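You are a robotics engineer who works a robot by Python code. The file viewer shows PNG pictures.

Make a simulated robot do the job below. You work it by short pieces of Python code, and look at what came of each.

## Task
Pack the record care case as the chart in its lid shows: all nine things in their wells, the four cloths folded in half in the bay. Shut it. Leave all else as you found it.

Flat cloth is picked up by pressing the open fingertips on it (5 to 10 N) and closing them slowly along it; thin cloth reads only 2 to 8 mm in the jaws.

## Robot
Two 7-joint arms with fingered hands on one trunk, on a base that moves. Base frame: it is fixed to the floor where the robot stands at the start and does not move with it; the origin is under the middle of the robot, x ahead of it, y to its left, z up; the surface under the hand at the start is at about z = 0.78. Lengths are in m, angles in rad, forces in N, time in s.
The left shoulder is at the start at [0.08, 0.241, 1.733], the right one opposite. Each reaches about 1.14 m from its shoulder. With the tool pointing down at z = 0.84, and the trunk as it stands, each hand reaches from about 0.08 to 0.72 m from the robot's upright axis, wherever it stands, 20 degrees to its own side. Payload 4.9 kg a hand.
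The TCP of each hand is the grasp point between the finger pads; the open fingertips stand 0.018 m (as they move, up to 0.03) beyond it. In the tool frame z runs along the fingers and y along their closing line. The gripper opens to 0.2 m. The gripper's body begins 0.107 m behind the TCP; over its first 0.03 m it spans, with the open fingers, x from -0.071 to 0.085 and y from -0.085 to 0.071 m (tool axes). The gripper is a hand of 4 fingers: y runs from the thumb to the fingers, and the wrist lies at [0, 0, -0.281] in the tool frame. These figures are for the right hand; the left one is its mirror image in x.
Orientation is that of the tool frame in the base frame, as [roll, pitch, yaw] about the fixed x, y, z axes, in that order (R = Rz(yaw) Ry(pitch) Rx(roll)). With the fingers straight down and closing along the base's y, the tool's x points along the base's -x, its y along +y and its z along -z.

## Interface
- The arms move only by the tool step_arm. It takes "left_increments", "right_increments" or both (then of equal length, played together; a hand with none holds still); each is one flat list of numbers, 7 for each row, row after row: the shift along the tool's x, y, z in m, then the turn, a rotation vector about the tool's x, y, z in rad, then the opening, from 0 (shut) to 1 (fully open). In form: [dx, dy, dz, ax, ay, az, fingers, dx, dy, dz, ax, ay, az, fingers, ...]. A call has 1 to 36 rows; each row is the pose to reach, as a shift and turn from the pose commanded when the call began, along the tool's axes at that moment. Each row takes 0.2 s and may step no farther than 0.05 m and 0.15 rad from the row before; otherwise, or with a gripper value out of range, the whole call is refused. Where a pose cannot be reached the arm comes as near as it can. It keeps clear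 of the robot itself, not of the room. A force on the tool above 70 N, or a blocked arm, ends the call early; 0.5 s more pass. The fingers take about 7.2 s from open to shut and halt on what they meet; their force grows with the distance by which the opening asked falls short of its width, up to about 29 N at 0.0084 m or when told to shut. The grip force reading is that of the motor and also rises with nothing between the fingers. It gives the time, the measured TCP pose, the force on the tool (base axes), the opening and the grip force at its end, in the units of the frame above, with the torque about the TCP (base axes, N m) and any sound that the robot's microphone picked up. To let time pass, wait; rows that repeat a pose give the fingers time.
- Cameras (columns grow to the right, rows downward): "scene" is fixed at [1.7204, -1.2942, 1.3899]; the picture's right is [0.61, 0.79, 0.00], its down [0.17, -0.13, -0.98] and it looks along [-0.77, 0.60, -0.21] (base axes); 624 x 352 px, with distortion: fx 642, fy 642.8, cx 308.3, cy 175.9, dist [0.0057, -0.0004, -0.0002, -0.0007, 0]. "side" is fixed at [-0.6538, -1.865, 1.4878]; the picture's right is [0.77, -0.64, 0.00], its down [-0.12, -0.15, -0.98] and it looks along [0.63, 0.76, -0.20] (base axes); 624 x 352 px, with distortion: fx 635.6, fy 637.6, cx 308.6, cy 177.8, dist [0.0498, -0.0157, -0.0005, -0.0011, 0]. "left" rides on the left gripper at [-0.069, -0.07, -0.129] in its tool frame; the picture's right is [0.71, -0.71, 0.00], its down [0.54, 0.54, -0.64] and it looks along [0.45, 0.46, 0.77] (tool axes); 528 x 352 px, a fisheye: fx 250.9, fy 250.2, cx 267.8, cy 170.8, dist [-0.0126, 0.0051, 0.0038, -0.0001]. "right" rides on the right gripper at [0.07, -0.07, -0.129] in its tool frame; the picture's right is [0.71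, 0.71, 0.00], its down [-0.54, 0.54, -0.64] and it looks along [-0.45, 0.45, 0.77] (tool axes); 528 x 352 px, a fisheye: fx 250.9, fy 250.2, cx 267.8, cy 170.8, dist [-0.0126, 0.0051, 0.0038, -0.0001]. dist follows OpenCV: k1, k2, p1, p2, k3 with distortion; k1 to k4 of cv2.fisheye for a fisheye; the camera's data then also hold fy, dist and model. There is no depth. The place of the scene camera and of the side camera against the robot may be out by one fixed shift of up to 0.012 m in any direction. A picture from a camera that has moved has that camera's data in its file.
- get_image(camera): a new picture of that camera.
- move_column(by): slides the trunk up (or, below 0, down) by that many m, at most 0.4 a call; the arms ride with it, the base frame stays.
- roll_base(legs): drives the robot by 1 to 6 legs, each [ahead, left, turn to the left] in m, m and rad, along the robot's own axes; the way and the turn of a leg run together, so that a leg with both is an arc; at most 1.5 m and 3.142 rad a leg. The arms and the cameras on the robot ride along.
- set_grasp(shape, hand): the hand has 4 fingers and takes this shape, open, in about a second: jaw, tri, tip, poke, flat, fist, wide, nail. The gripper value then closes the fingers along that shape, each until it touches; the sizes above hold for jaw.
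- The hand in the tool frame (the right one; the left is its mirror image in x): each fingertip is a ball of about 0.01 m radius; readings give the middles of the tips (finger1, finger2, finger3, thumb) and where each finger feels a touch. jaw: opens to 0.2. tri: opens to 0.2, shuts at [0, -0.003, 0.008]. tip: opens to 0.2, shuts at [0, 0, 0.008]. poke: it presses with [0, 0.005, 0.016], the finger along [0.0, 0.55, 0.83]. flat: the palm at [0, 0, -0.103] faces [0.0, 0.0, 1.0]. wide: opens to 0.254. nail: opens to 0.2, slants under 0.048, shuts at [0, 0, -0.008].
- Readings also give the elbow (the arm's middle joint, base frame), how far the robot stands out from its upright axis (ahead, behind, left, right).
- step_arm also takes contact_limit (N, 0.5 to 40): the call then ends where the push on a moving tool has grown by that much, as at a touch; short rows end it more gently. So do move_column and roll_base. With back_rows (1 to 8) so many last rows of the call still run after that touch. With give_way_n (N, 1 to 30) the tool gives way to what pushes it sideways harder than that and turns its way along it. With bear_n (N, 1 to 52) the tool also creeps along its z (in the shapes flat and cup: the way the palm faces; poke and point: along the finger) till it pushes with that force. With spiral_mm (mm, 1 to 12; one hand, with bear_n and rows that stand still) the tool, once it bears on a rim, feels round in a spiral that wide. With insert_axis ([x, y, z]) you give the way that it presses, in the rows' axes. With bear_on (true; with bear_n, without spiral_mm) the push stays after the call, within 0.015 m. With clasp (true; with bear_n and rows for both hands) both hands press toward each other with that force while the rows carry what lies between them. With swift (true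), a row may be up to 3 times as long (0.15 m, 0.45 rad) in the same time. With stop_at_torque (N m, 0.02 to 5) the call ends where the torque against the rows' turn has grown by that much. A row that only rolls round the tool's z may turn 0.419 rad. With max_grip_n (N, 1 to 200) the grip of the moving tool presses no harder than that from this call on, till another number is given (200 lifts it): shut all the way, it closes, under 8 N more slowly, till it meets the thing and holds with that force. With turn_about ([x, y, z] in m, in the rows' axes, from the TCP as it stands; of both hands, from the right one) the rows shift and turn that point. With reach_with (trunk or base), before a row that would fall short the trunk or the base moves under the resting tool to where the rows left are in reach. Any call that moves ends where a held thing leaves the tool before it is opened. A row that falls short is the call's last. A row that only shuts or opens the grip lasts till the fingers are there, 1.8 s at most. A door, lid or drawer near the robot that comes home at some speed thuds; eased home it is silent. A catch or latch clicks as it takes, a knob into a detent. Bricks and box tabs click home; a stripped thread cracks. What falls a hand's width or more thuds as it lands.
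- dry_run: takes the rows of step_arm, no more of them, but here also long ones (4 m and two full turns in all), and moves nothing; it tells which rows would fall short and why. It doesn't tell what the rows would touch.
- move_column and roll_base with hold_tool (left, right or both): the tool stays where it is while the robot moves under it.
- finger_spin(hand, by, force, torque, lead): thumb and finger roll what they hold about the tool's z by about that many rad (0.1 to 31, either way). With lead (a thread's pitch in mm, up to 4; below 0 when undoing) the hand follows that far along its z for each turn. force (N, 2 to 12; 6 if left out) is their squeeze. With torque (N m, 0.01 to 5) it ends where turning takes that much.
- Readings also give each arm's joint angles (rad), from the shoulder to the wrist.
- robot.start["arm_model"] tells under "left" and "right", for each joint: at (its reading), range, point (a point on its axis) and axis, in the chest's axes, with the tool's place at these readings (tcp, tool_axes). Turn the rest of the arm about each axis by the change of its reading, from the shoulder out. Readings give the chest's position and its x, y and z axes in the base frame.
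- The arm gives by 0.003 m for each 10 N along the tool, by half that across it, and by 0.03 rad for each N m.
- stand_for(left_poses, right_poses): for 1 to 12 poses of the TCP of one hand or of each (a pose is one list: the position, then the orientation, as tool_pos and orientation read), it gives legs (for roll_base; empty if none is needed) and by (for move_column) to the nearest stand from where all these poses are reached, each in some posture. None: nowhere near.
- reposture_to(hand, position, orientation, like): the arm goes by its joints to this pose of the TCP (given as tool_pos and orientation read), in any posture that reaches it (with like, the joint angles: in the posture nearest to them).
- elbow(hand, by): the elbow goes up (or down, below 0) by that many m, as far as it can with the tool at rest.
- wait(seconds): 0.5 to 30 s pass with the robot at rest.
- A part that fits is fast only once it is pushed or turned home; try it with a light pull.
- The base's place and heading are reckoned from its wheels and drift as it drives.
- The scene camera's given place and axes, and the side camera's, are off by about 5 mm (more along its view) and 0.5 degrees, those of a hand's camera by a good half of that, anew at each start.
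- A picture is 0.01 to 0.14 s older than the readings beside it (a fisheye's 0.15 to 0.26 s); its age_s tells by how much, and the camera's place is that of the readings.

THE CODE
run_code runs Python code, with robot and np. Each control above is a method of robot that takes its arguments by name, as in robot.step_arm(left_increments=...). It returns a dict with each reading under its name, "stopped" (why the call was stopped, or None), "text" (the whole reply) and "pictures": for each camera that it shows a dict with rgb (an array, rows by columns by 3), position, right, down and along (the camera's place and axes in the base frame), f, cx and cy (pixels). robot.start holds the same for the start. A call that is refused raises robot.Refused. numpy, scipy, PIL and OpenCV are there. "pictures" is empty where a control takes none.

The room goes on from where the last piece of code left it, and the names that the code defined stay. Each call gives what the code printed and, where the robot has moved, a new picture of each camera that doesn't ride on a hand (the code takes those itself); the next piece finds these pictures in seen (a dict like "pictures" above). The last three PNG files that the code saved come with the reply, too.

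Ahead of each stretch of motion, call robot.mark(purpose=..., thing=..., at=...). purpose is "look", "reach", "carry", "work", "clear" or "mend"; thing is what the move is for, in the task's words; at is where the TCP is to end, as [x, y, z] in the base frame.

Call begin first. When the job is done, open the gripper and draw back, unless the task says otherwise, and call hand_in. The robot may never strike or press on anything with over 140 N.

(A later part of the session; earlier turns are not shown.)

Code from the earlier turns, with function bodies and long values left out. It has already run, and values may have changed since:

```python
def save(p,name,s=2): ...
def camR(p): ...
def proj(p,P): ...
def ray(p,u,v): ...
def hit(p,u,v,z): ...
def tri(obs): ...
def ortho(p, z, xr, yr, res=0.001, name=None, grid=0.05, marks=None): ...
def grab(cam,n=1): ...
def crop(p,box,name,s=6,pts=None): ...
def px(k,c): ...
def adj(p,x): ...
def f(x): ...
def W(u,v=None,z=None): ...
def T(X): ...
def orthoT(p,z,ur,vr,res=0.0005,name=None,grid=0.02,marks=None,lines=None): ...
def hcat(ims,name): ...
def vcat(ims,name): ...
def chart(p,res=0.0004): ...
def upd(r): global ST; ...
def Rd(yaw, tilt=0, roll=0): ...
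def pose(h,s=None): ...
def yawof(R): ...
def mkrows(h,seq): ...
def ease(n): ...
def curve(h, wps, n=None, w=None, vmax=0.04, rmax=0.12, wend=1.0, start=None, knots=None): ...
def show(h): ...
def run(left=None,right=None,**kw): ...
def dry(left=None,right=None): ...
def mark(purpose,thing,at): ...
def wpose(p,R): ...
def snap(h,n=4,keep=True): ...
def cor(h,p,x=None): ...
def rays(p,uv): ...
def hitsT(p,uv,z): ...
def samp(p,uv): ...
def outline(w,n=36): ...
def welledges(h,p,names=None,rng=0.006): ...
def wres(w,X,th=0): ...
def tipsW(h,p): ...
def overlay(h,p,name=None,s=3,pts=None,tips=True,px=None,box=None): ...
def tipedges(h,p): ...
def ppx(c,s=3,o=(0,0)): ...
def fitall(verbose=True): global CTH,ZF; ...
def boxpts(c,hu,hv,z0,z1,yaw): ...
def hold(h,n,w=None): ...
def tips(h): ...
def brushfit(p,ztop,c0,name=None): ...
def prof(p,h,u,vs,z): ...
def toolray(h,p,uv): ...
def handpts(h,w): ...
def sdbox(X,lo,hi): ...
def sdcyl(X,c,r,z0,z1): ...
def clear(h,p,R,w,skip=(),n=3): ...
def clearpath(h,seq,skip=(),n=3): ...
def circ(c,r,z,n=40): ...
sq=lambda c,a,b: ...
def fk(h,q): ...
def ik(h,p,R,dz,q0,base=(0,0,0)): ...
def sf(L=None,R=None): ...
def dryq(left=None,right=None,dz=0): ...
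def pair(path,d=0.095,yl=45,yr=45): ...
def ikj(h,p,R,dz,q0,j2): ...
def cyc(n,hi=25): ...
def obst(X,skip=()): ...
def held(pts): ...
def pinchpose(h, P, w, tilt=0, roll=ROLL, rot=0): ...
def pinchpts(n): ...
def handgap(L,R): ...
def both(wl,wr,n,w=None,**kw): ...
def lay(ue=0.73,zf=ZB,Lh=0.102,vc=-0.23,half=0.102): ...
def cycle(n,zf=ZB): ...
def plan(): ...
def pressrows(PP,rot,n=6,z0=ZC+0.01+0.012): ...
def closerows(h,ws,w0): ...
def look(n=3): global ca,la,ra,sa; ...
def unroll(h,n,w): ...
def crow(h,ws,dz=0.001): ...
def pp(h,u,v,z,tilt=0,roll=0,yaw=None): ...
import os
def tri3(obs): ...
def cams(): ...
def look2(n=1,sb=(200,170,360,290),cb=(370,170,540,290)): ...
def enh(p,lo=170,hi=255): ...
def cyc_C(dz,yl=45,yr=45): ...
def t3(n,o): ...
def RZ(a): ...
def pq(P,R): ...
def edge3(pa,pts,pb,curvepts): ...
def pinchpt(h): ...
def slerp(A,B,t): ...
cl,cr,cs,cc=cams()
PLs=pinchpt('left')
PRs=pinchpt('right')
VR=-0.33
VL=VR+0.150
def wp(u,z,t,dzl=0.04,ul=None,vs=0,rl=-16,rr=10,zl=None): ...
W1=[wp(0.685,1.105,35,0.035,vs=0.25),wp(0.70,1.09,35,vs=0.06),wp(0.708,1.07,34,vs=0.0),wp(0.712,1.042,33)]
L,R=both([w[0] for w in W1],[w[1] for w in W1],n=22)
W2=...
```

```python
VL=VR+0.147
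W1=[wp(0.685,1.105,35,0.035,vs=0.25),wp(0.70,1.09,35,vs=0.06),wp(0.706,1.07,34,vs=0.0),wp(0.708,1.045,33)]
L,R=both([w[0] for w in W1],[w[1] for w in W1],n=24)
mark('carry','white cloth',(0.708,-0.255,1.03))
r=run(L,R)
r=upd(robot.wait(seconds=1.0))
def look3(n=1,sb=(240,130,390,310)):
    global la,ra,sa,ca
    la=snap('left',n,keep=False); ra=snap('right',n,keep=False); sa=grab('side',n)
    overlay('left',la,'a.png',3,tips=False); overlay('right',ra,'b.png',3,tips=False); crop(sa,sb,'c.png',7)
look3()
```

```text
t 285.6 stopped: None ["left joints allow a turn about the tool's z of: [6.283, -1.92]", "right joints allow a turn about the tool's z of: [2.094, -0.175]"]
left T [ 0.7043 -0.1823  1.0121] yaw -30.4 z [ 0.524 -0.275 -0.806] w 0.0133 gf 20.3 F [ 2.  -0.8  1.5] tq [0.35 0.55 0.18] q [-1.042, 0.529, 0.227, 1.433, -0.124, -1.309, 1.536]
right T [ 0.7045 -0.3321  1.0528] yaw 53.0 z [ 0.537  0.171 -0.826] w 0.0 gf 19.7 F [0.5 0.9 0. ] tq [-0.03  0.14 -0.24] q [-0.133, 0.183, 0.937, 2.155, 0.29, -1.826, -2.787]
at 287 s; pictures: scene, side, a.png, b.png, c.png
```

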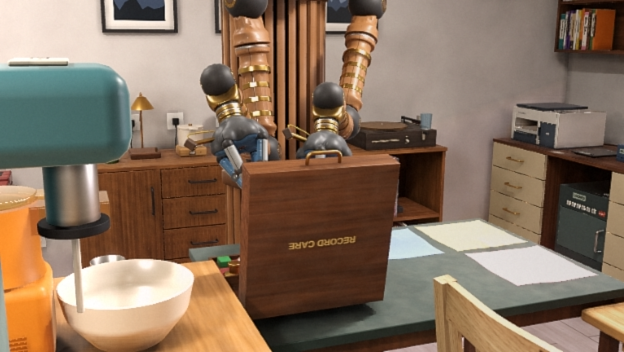

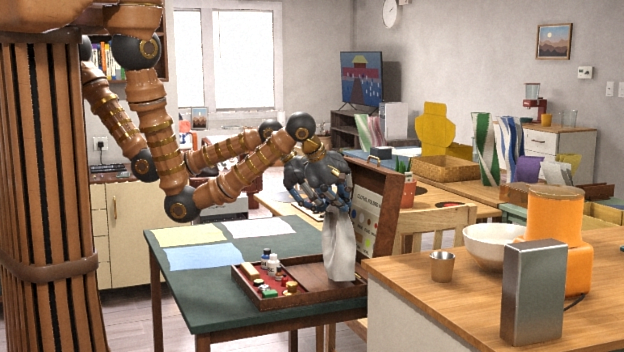

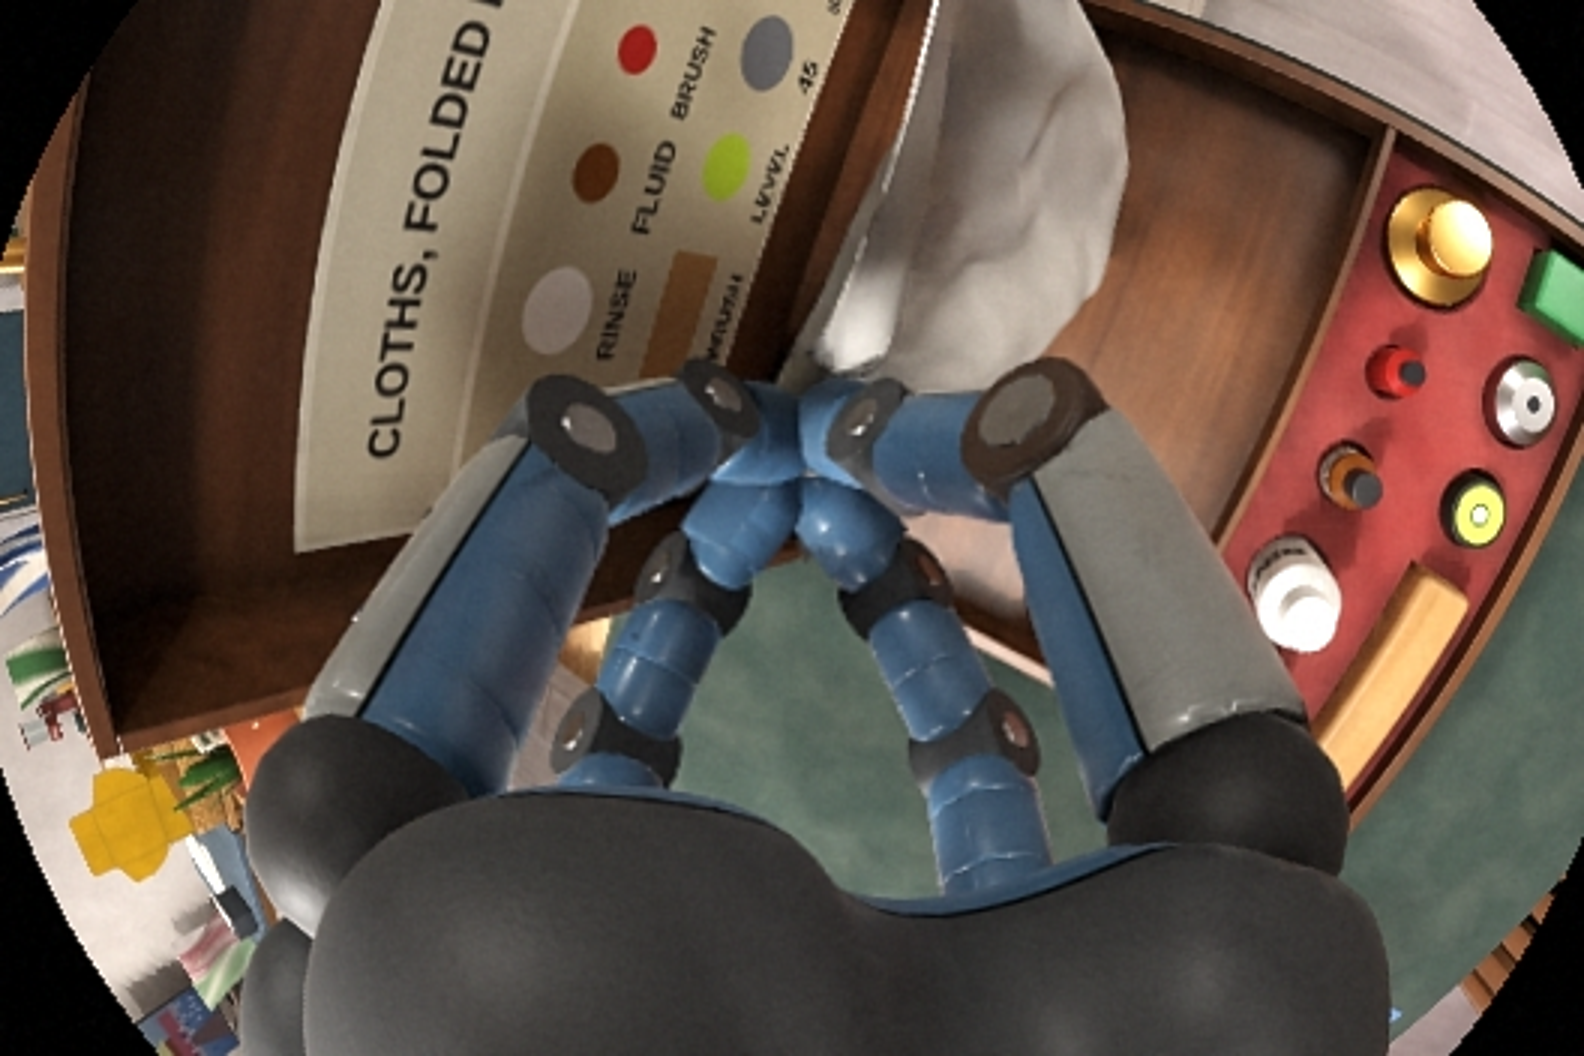

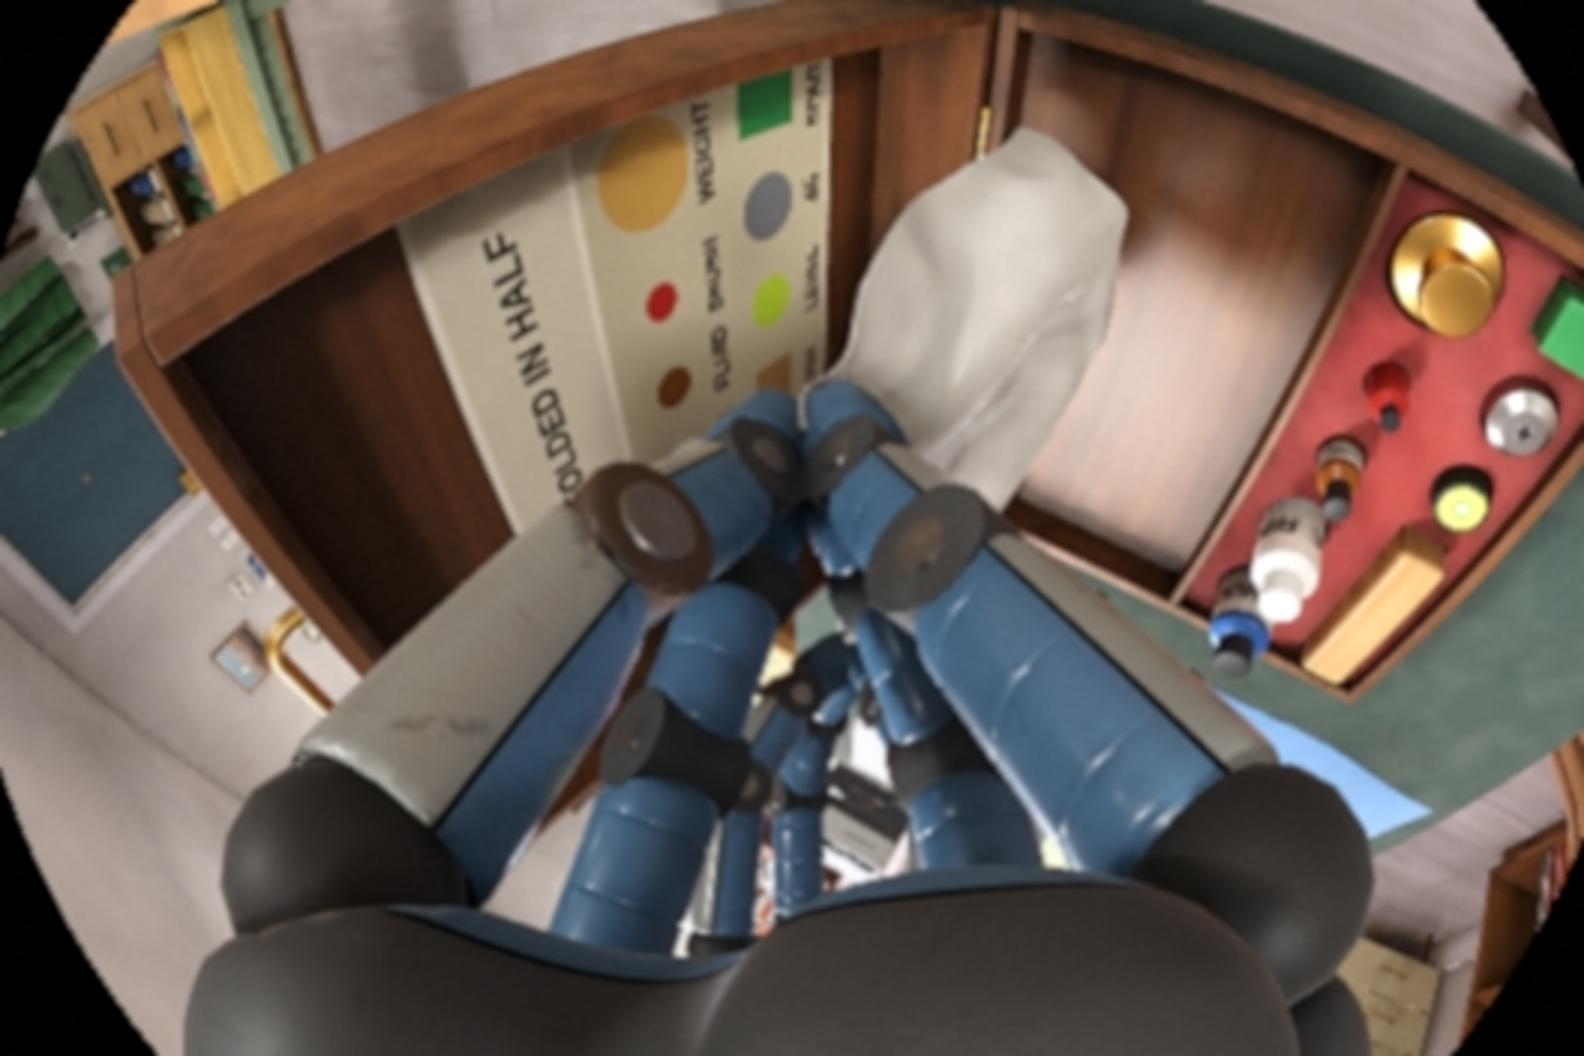

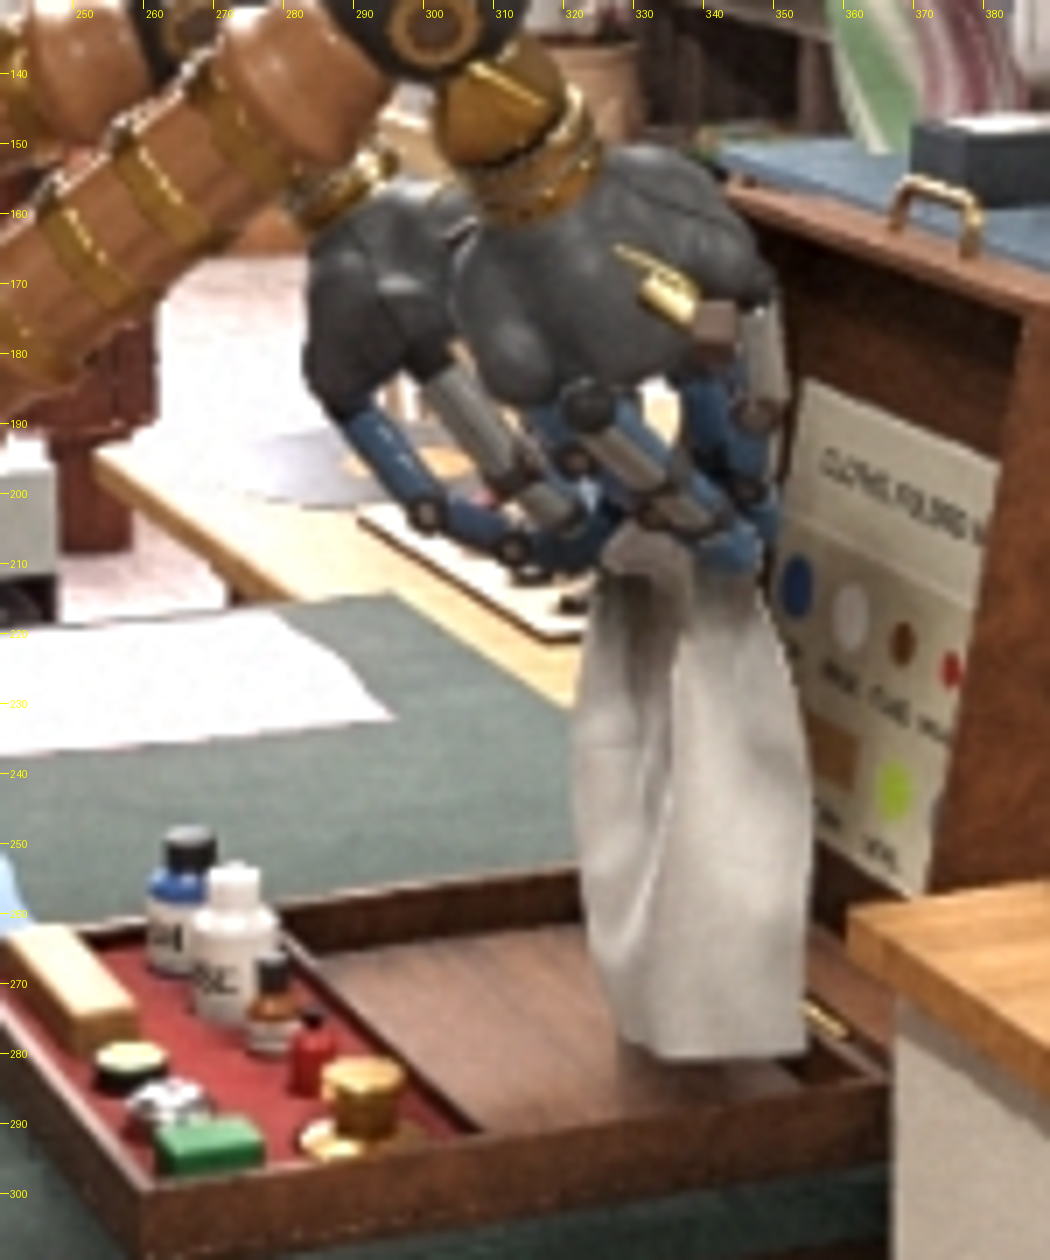

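```python
cl,cr,cs,cc=cams(); P=pinchpt('right')
t3('BR',[(cr,ppx((1025,128))),(cs,(354.5,280))])
t3('bend',[(cr,ppx((1127,212))),(cs,(331,280.5))])
YR=45
def wp(u,z,t,dzl=0.04,ul=None,vs=0,rl=-20,rr=2,zl=None,yr=22):
    return pq((u if ul is None else ul,VL+vs,z-dzl if zl is None else zl),Rd(-25,t,rl)),pq((u,VR+vs,z),Rd(yr,t,rr))
W1=[wp(0.712,1.036,29,vs=-0.004,yr=30,rr=5),wp(0.732,1.033,27,vs=-0.008)]
L,R=both([w[0] for w in W1],[w[1] for w in W1],n=8)
print(len(L),handgap(L,R)); clearpath('right',R); clearpath('left',L); rr=dry(L,R)
mark('work','white cloth',(0.732,-0.26,1.015))
if 'every row is in reach' in rr['text']:
    r=run(L,R); r=upd(robot.wait(seconds=0.5)); look3()
```

```text
BR [ 0.7425 -0.3325  0.8047] [0.0016, 0.0016] 0.244
bend [ 0.6821 -0.3039  0.8016] [0.0034, 0.0034] 0.247
9 (0.0309, 8)
clear [('lid', (0.0508, 8)), ('counter', (0.1304, 8)), ('back', (0.2047, 8))]
clear [('lid', (0.0578, 8)), ('wash', (0.1622, 2)), ('back', (0.1638, 8))]
every row is in reach
left fingertips at the last pose, as now bent (base frame): [[0.641, -0.411, 1.0], [0.644, -0.398, 0.998], [0.631, -0.396, 0.988], [0.628, -0.413, 0.996]]
right fingertips at the last pose, as now bent (base frame): [[0.584, -0.547, 1.024], [0.591, -0.537, 1.028], [0.603, -0.545, 1.033], [0.593, -0.555, 1.031]]
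t 289.3 stopped: None ["left joints allow a turn about the tool's z of: [5.934, -1.92]", "right joints allow a turn about the tool's z of: [1.571, -0.698]"]
left T [ 0.7291 -0.1872  0.9993] yaw -28.0 z [ 0.431 -0.337 -0.837] w 0.0133 gf 19.9 F [ 0.1 -1.6  0.9] tq [0.42 0.11 0.27] q [-0.991, 0.614, 0.258, 1.283, -0.016, -1.311, 1.475]
right T [ 0.7284 -0.3381  1.0399] yaw 24.8 z [ 0.453  0.039 -0.89 ] w 0.0 gf 19.9 F [-0.6  0.4  0.2] tq [-0.1  -0.03 -0.24] q [-0.166, 0.279, 0.906, 2.077, 0.021, -1.834, -2.412]
at 290 s; pictures: scene, side, a.png, b.png, c.png
```

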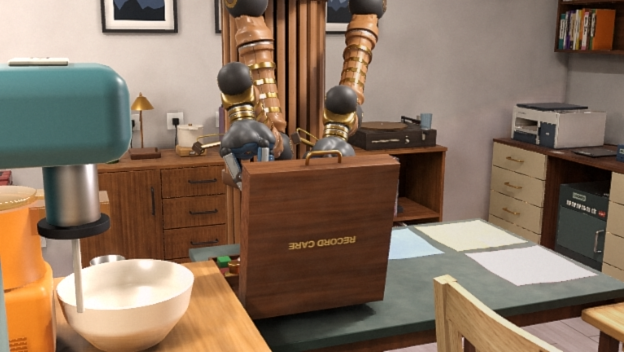

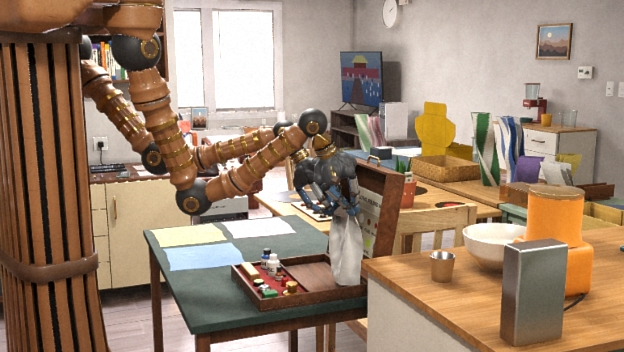

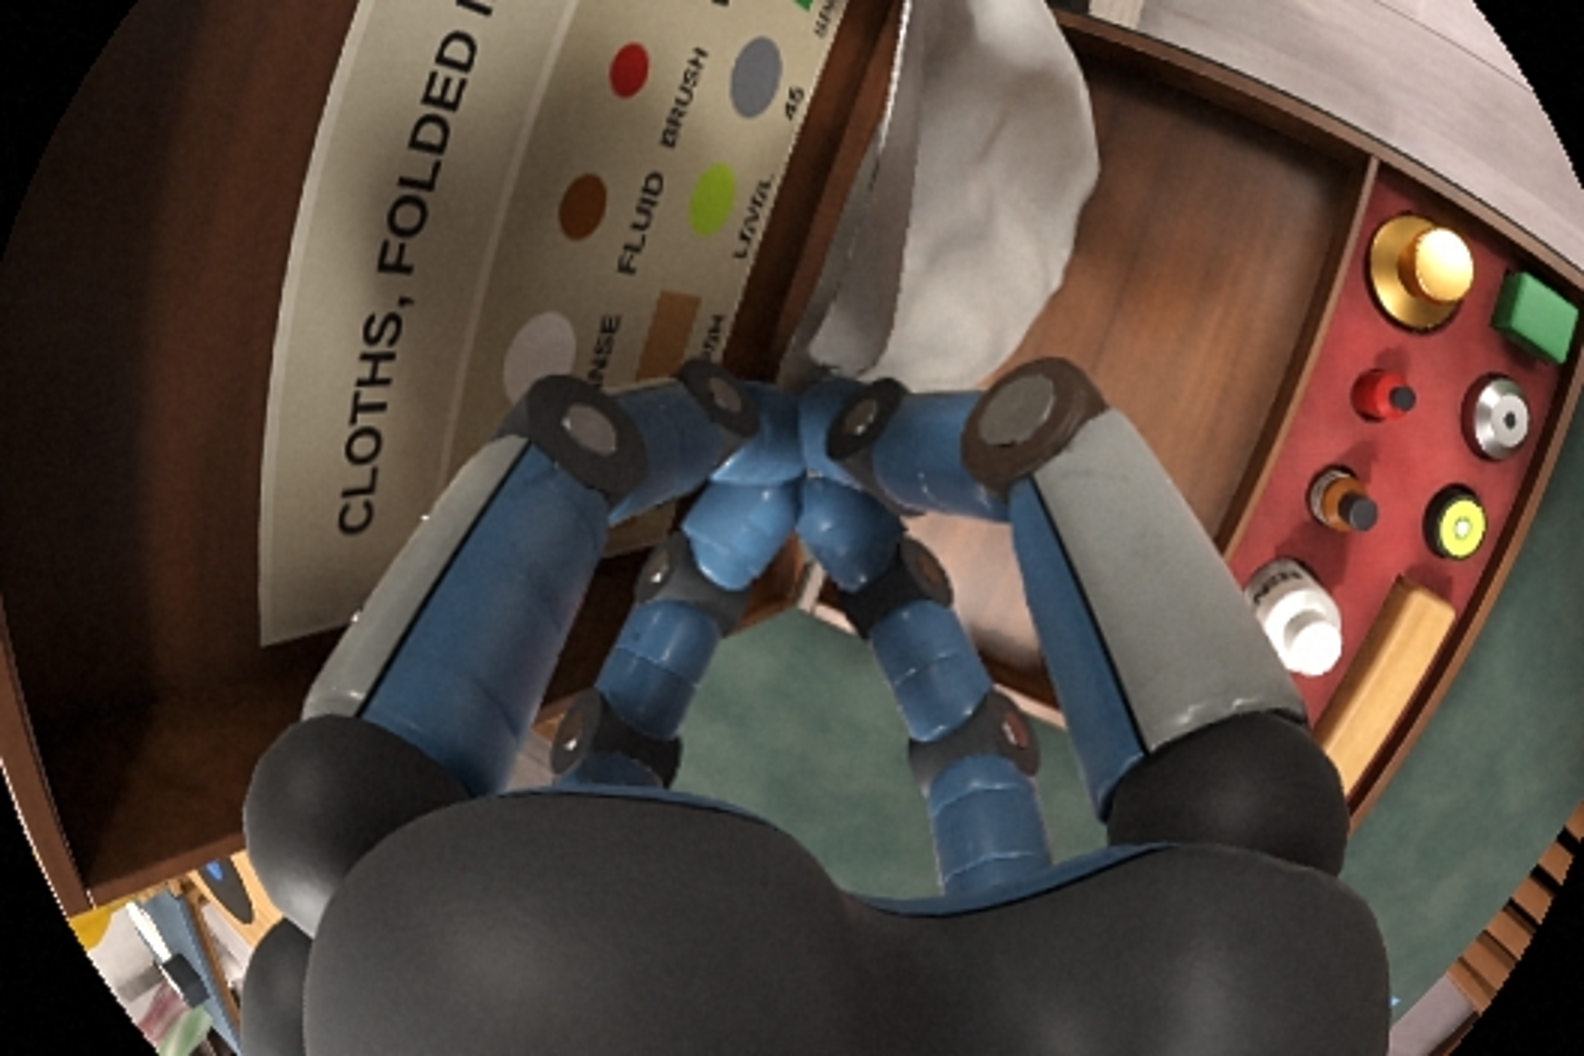

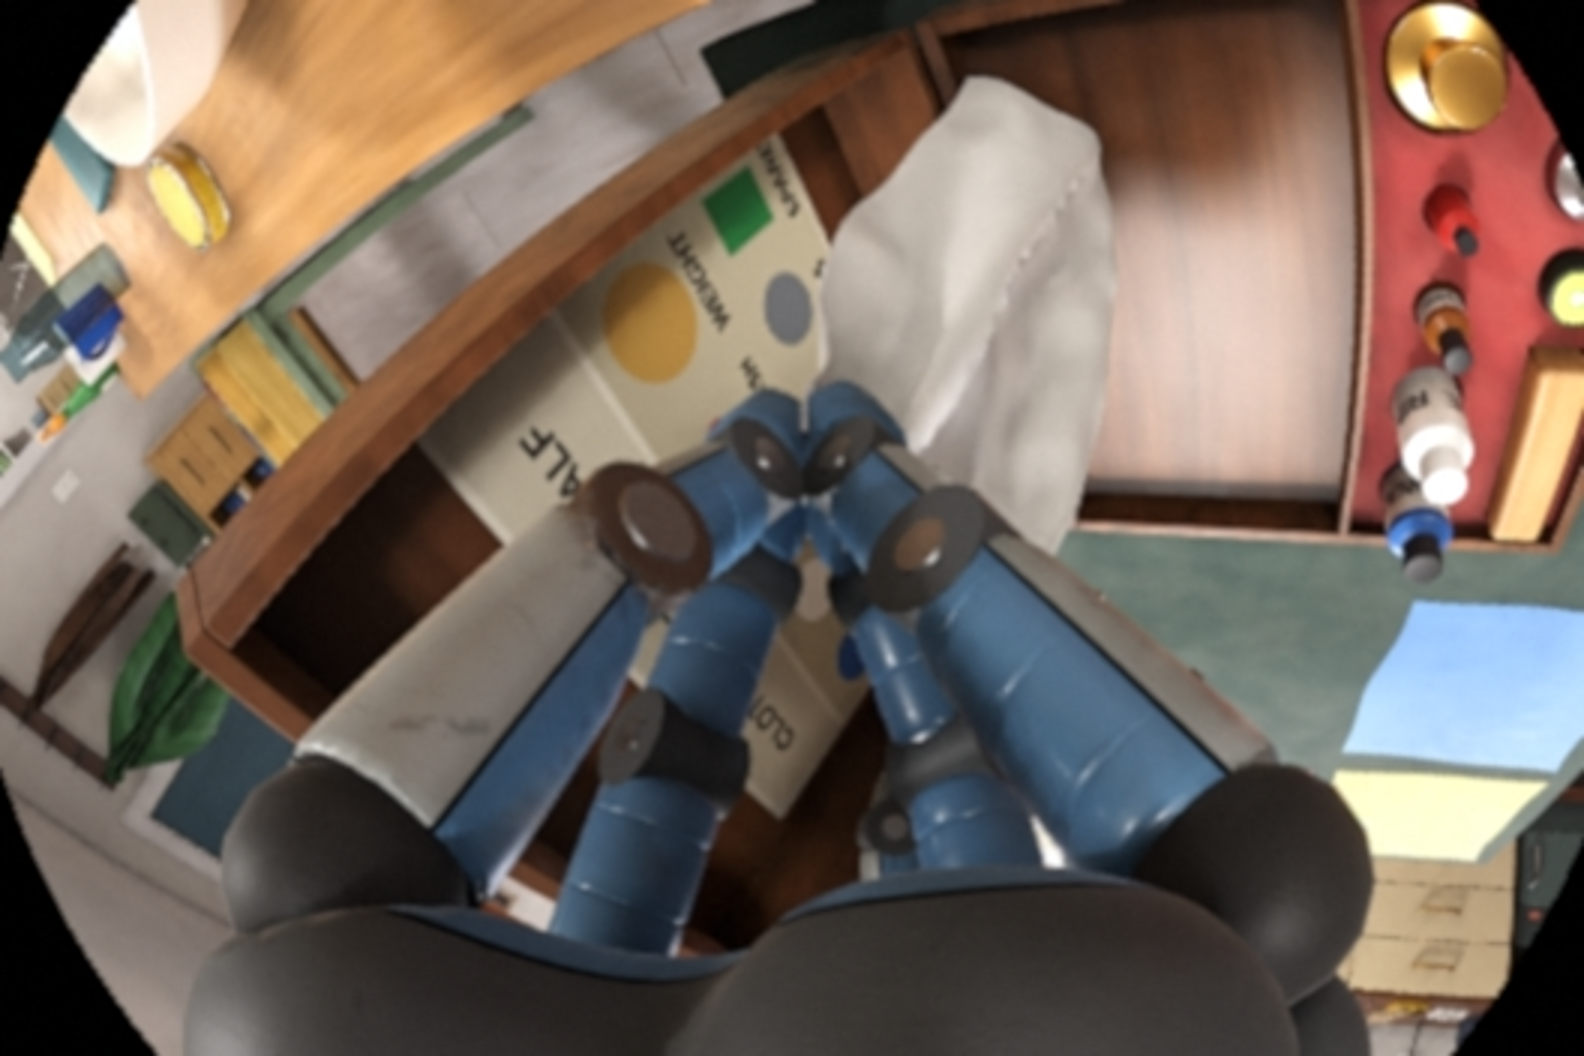

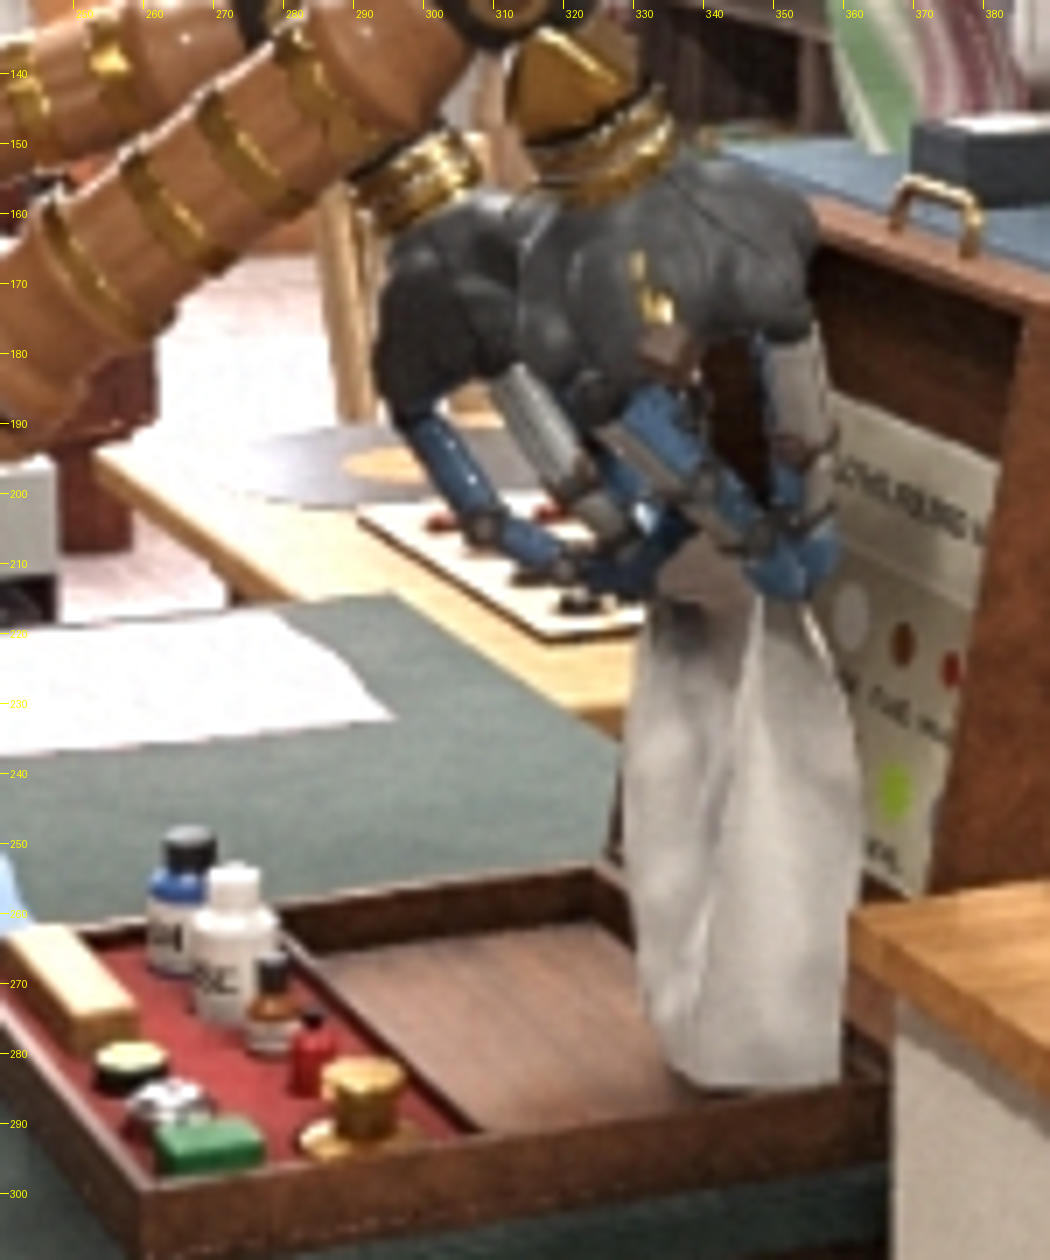

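```python
VS=-0.004
W1=[wp(0.752,1.031,27,vs=VS),wp(0.742,1.012,26,vs=VS),wp(0.68,0.965,22,vs=VS),wp(0.615,0.915,17,vs=VS)]
L,R=both([w[0] for w in W1],[w[1] for w in W1],n=20)
print(len(L),handgap(L,R)); clearpath('right',R); clearpath('left',L); rr=dry(L,R)
mark('work','white cloth',(0.615,-0.26,0.90))
if 'every row is in reach' in rr['text']:
    r=run(L,R); r=upd(robot.wait(seconds=0.5)); look3(sb=(240,170,390,310))
```

```text
20 (0.0309, 3)
clear [('lid', (0.0341, 2)), ('counter', (0.0811, 13)), ('weight', (0.0855, 19))]
clear [('rinse', (0.0267, 19)), ('wash', (0.0309, 19)), ('lid', (0.0407, 2))]
every row is in reach
left fingertips at the last pose, as now bent (base frame): [[0.531, -0.372, 0.882], [0.534, -0.359, 0.879], [0.52, -0.357, 0.873], [0.518, -0.375, 0.879]]
right fingertips at the last pose, as now bent (base frame): [[0.472, -0.507, 0.907], [0.481, -0.497, 0.911], [0.492, -0.506, 0.913], [0.483, -0.515, 0.912]]
t 294.5 stopped: None ["left joints allow a turn about the tool's z of: [4.887, -1.571]", "right joints allow a turn about the tool's z of: [5.236, -1.745]"]
left T [ 0.6123 -0.1848  0.8824] yaw -25.6 z [ 0.273 -0.346 -0.898] w 0.0133 gf 20.3 F [ 0.3 -1.   0.4] tq [0.43 0.1  0.22] q [-1.07, 0.422, 0.272, 1.347, 0.072, -1.333, 1.564]
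right T [ 0.6117 -0.3345  0.9234] yaw 22.8 z [ 0.294  0.035 -0.955] w 0.0 gf 20.0 F [-1.5 -2.9  0.4] tq [ 0.43 -0.16 -0.03] q [-0.269, -0.103, 0.88, 2.105, 0.197, -1.752, -2.176]
at 298 s; pictures: scene, side, a.png, b.png, c.png
```

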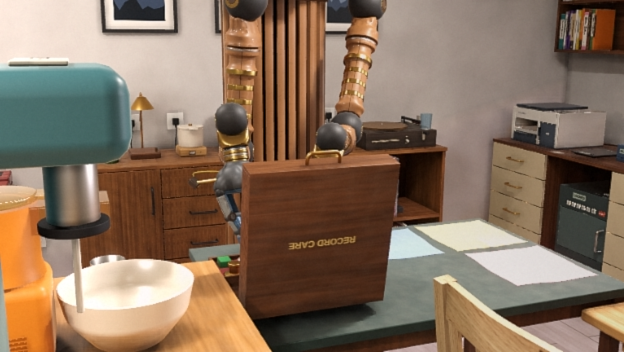

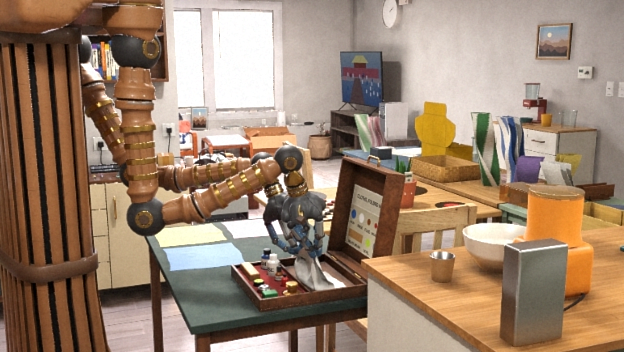

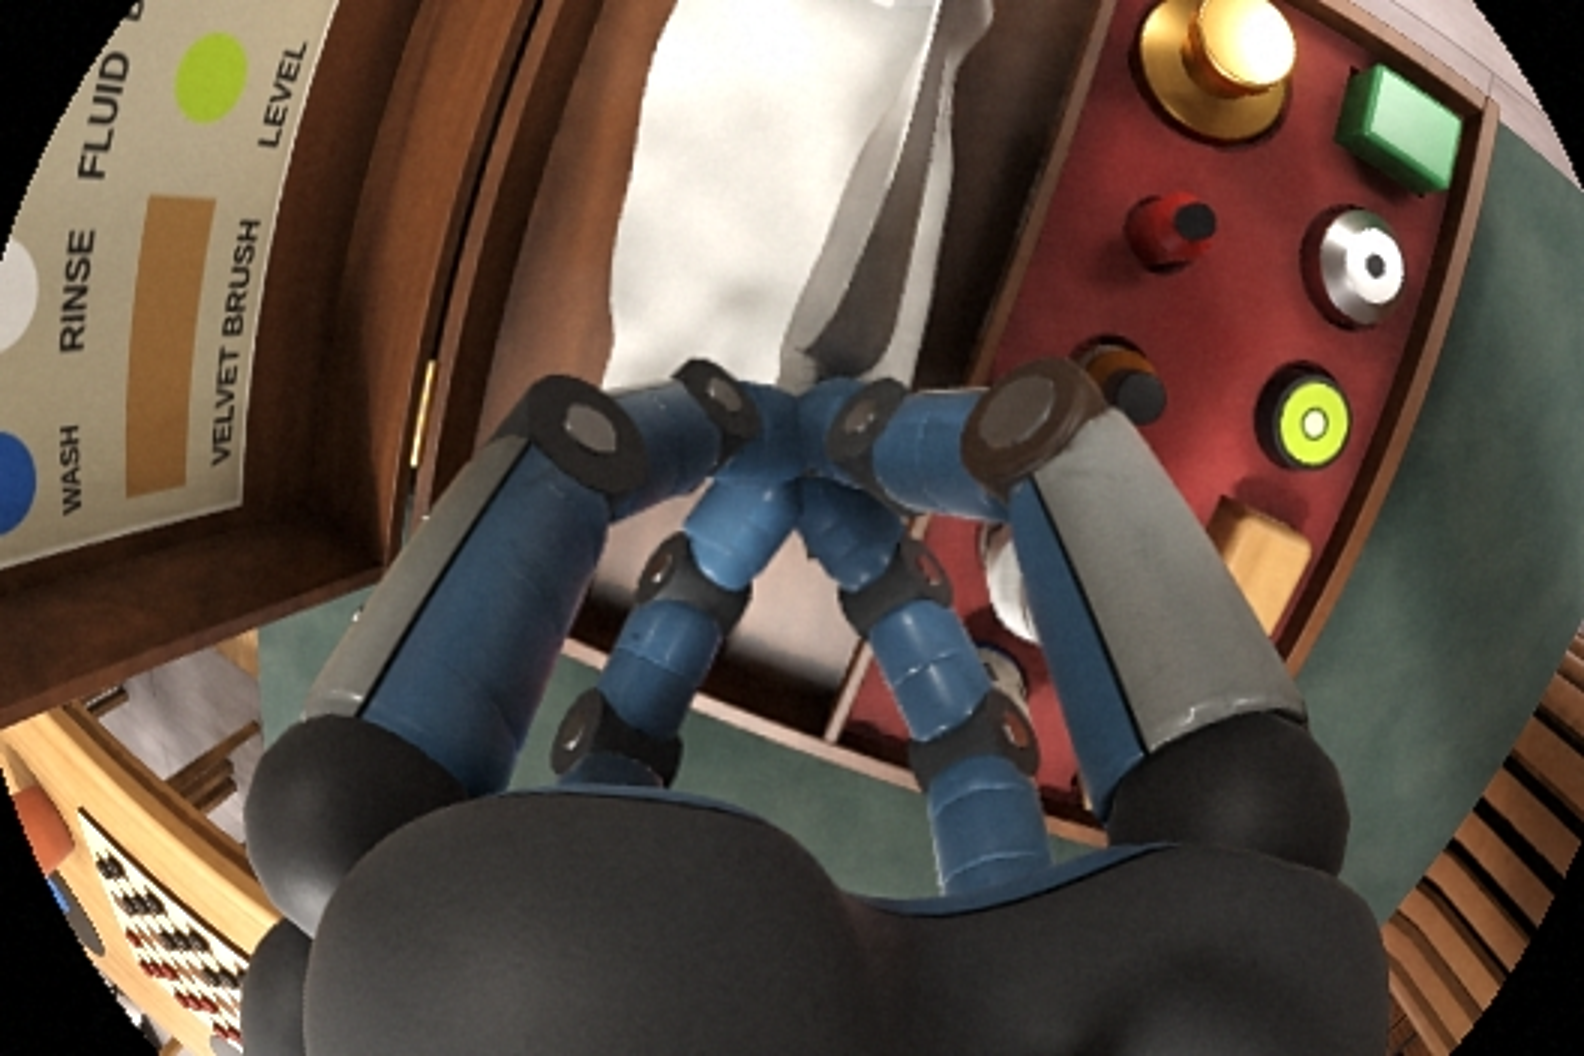

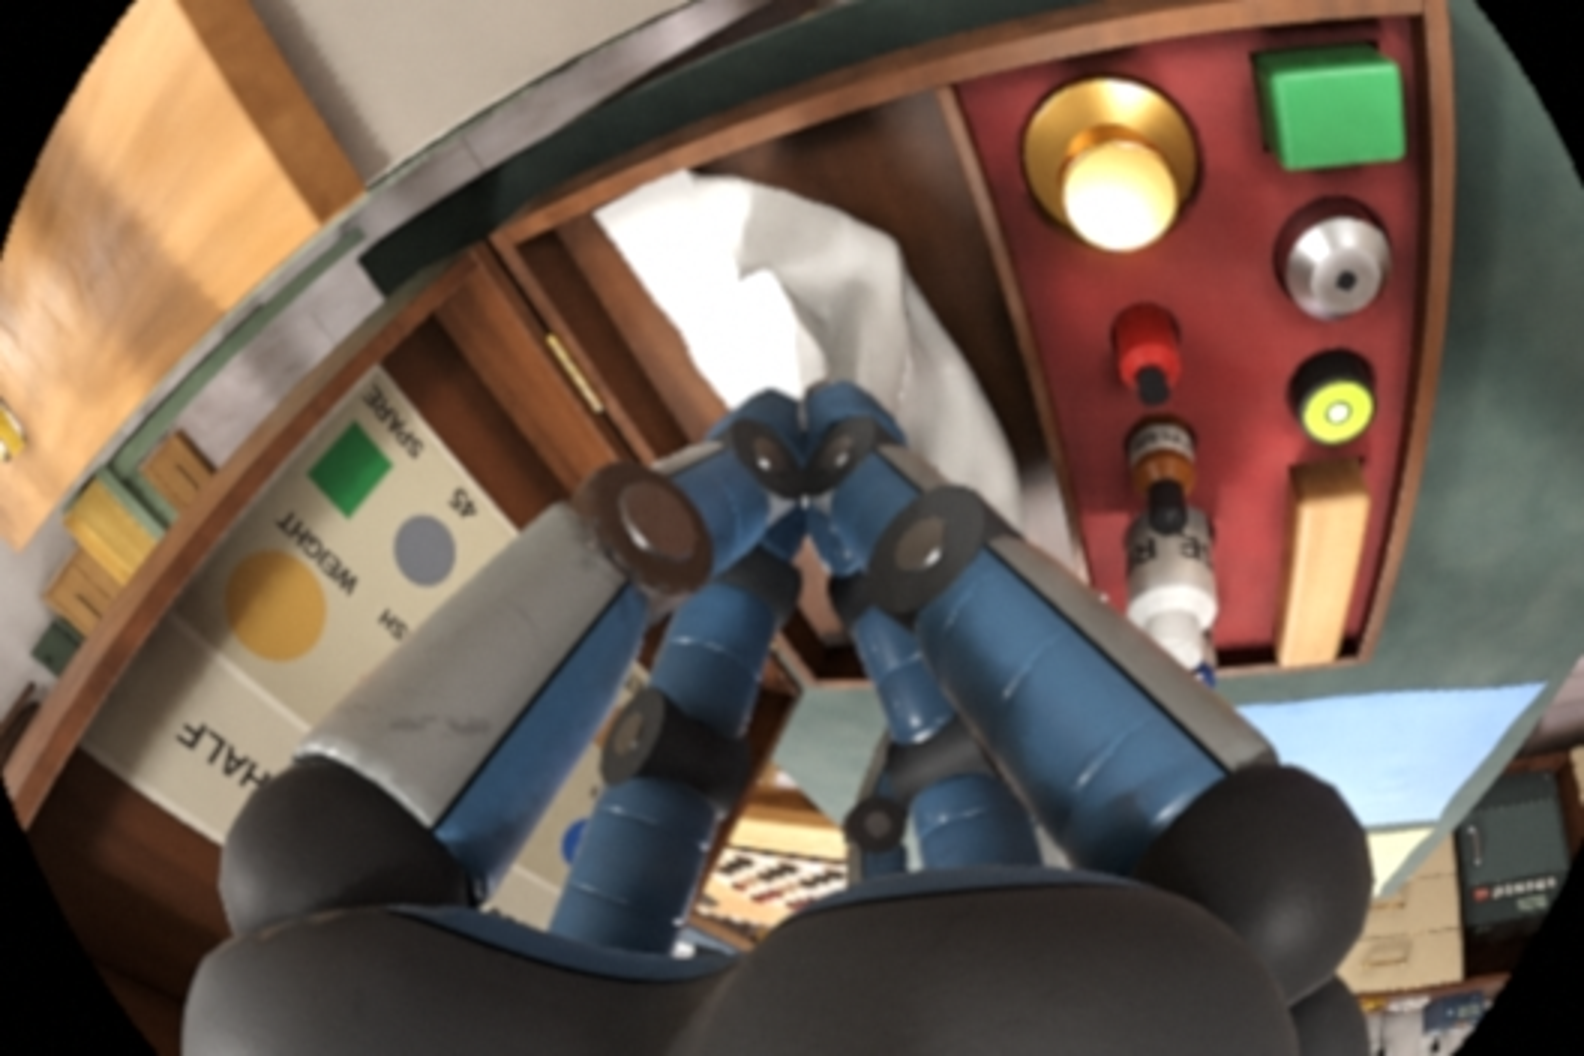

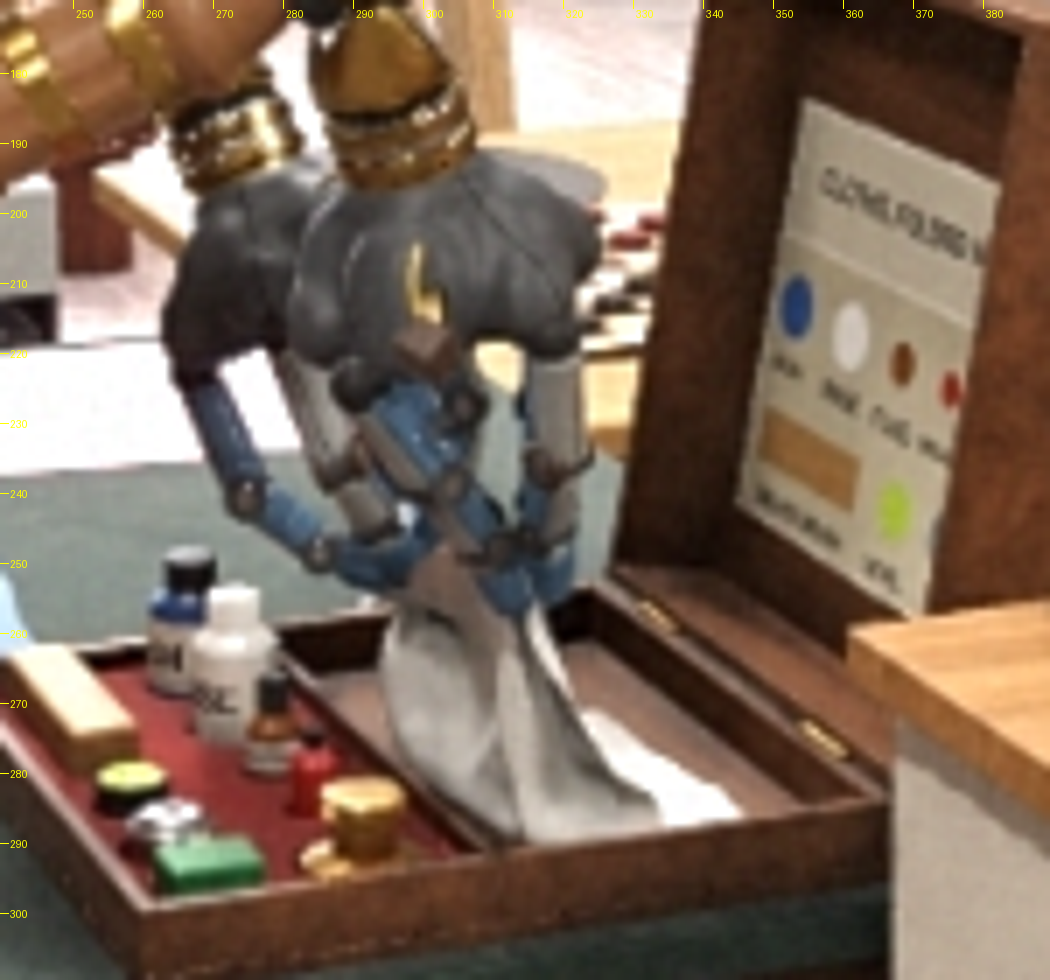

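```python
cl,cr,cs,cc=cams()
BAY=[[(0.579,-0.382),(0.746,-0.382),(0.746,-0.078),(0.579,-0.078),(0.579,-0.382)]]
def bayview(z=0.789,name='a.png',which=('l','r')):
    cl,cr=cor('left',la),cor('right',ra)
    ims=[orthoT({'l':cl,'r':cr}[k],z,(0.55,0.78),(-0.42,-0.05),0.0004,lines=BAY) for k in which]
    vcat(ims,name)
bayview()
os.remove('b.png'); os.remove('c.png')
```

```text
at 298 s; pictures: a.png
```

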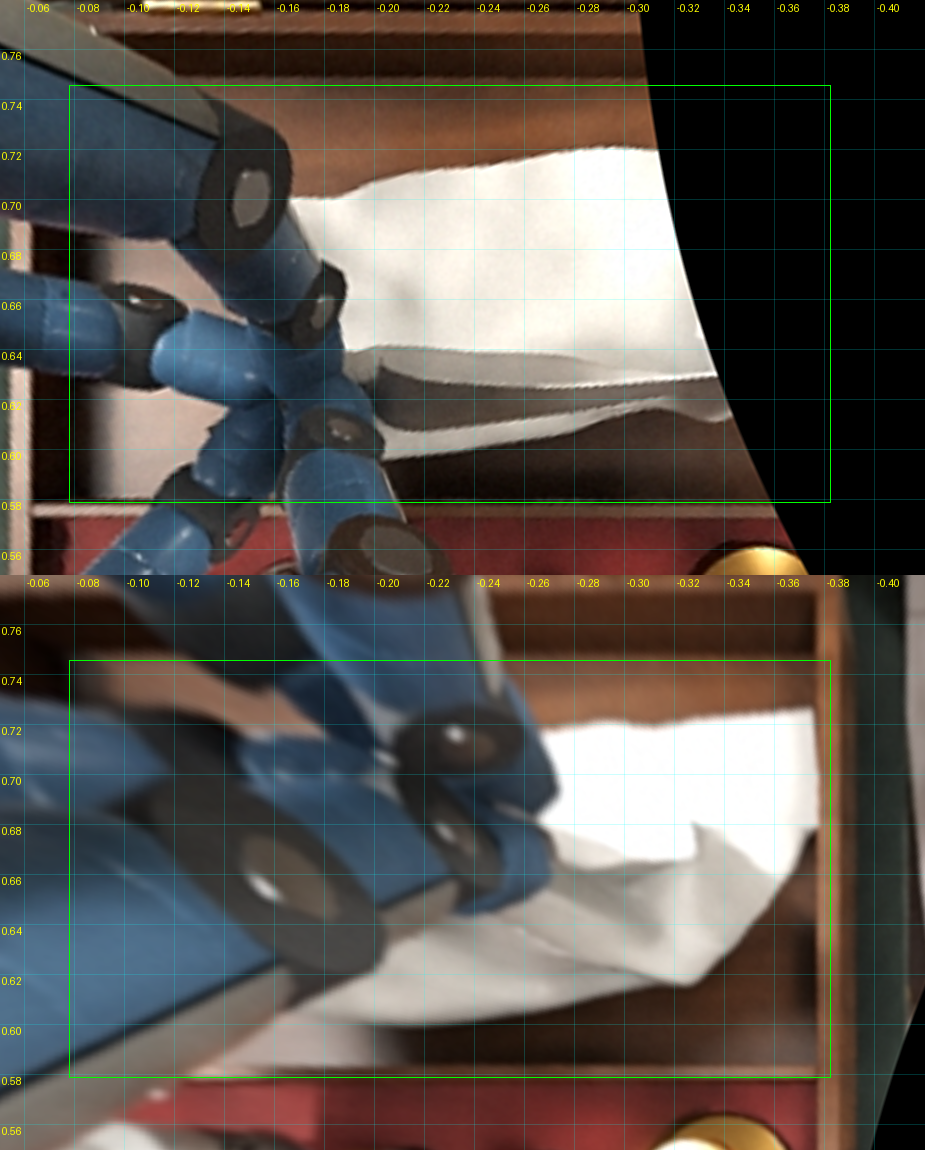

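```python
for yaw in (45,35,22):
  for (u,v,z,t,ro) in ((0.712,-0.356,0.825,20,-5),(0.712,-0.356,0.825,25,-10),(0.712,-0.352,0.818,25,-12),(0.712,-0.358,0.835,25,-8)):
    p,R=pq((u,v,z),Rd(yaw,t,ro)); pl,Rl=pq((u-0.04,v+0.145,0.815),Rd(-25,15,-30))
    print(yaw,u,v,z,t,ro,clear('right',p,R,0.0,n=3),clear('right',p,R,0.025,n=2),clear('left',pl,Rl,0.03,n=2),handgap([(pl,Rl,0.15)],[(p,R,0.12)])[0])
```

```text
45 0.712 -0.356 0.825 20 -5 [('rwall', 0.0097), ('counter', 0.0179), ('back', 0.0193)] [('rwall', 0.0026), ('counter', 0.0131)] [('div', 0.0169), ('foam', 0.028)] 0.0438
45 0.712 -0.356 0.825 25 -10 [('rwall', 0.0099), ('back', 0.0192), ('counter', 0.0232)] [('rwall', 0.0027), ('back', 0.0137)] [('div', 0.0169), ('foam', 0.028)] 0.0345
45 0.712 -0.352 0.818 25 -12 [('rwall', 0.0097), ('back', 0.0169), ('lid', 0.0254)] [('rwall', 0.003), ('back', 0.01)] [('div', 0.0169), ('foam', 0.028)] 0.0288
45 0.712 -0.358 0.835 25 -8 [('rwall', 0.0145), ('counter', 0.019), ('back', 0.0248)] [('rwall', 0.0081), ('counter', 0.0143)] [('div', 0.0169), ('foam', 0.028)] 0.0369
35 0.712 -0.356 0.825 20 -5 [('rwall', 0.0108), ('counter', 0.0115), ('back', 0.0186)] [('rwall', 0.0044), ('counter', 0.0058)] [('div', 0.0169), ('foam', 0.028)] 0.0402
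35 0.712 -0.356 0.825 25 -10 [('rwall', 0.011), ('counter', 0.0168), ('back', 0.0187)] [('rwall', 0.0045), ('counter', 0.0113)] [('div', 0.0169), ('foam', 0.028)] 0.0306
35 0.712 -0.352 0.818 25 -12 [('rwall', 0.0114), ('back', 0.0161), ('counter', 0.023)] [('rwall', 0.0054), ('back', 0.0089)] [('div', 0.0169), ('foam', 0.028)] 0.0256
35 0.712 -0.358 0.835 25 -8 [('counter', 0.0126), ('rwall', 0.0149), ('back', 0.0245)] [('counter', 0.0071), ('rwall', 0.0086)] [('div', 0.0169), ('foam', 0.028)] 0.0349
22 0.712 -0.356 0.825 20 -5 [('counter', 0.0052), ('rwall', 0.0104), ('back', 0.018)] [('counter', -0.0012), ('rwall', 0.0056)] [('div', 0.0169), ('foam', 0.028)] 0.0392
22 0.712 -0.356 0.825 25 -10 [('counter', 0.0106), ('rwall', 0.0111), ('back', 0.0183)] [('counter', 0.0044), ('rwall', 0.0076)] [('div', 0.0169), ('foam', 0.028)] 0.0303
22 0.712 -0.352 0.818 25 -12 [('rwall', 0.011), ('back', 0.0156), ('counter', 0.0168)] [('rwall', 0.0047), ('back', 0.0082)] [('div', 0.0169), ('foam', 0.028)] 0.0253
22 0.712 -0.358 0.835 25 -8 [('counter', 0.0064), ('rwall', 0.0159), ('back', 0.0243)] [('counter', 0.0001), ('rwall', 0.0104)] [('div', 0.0169), ('foam', 0.028)] 0.0344
at 298 s; pictures: none, as the robot has not moved
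```

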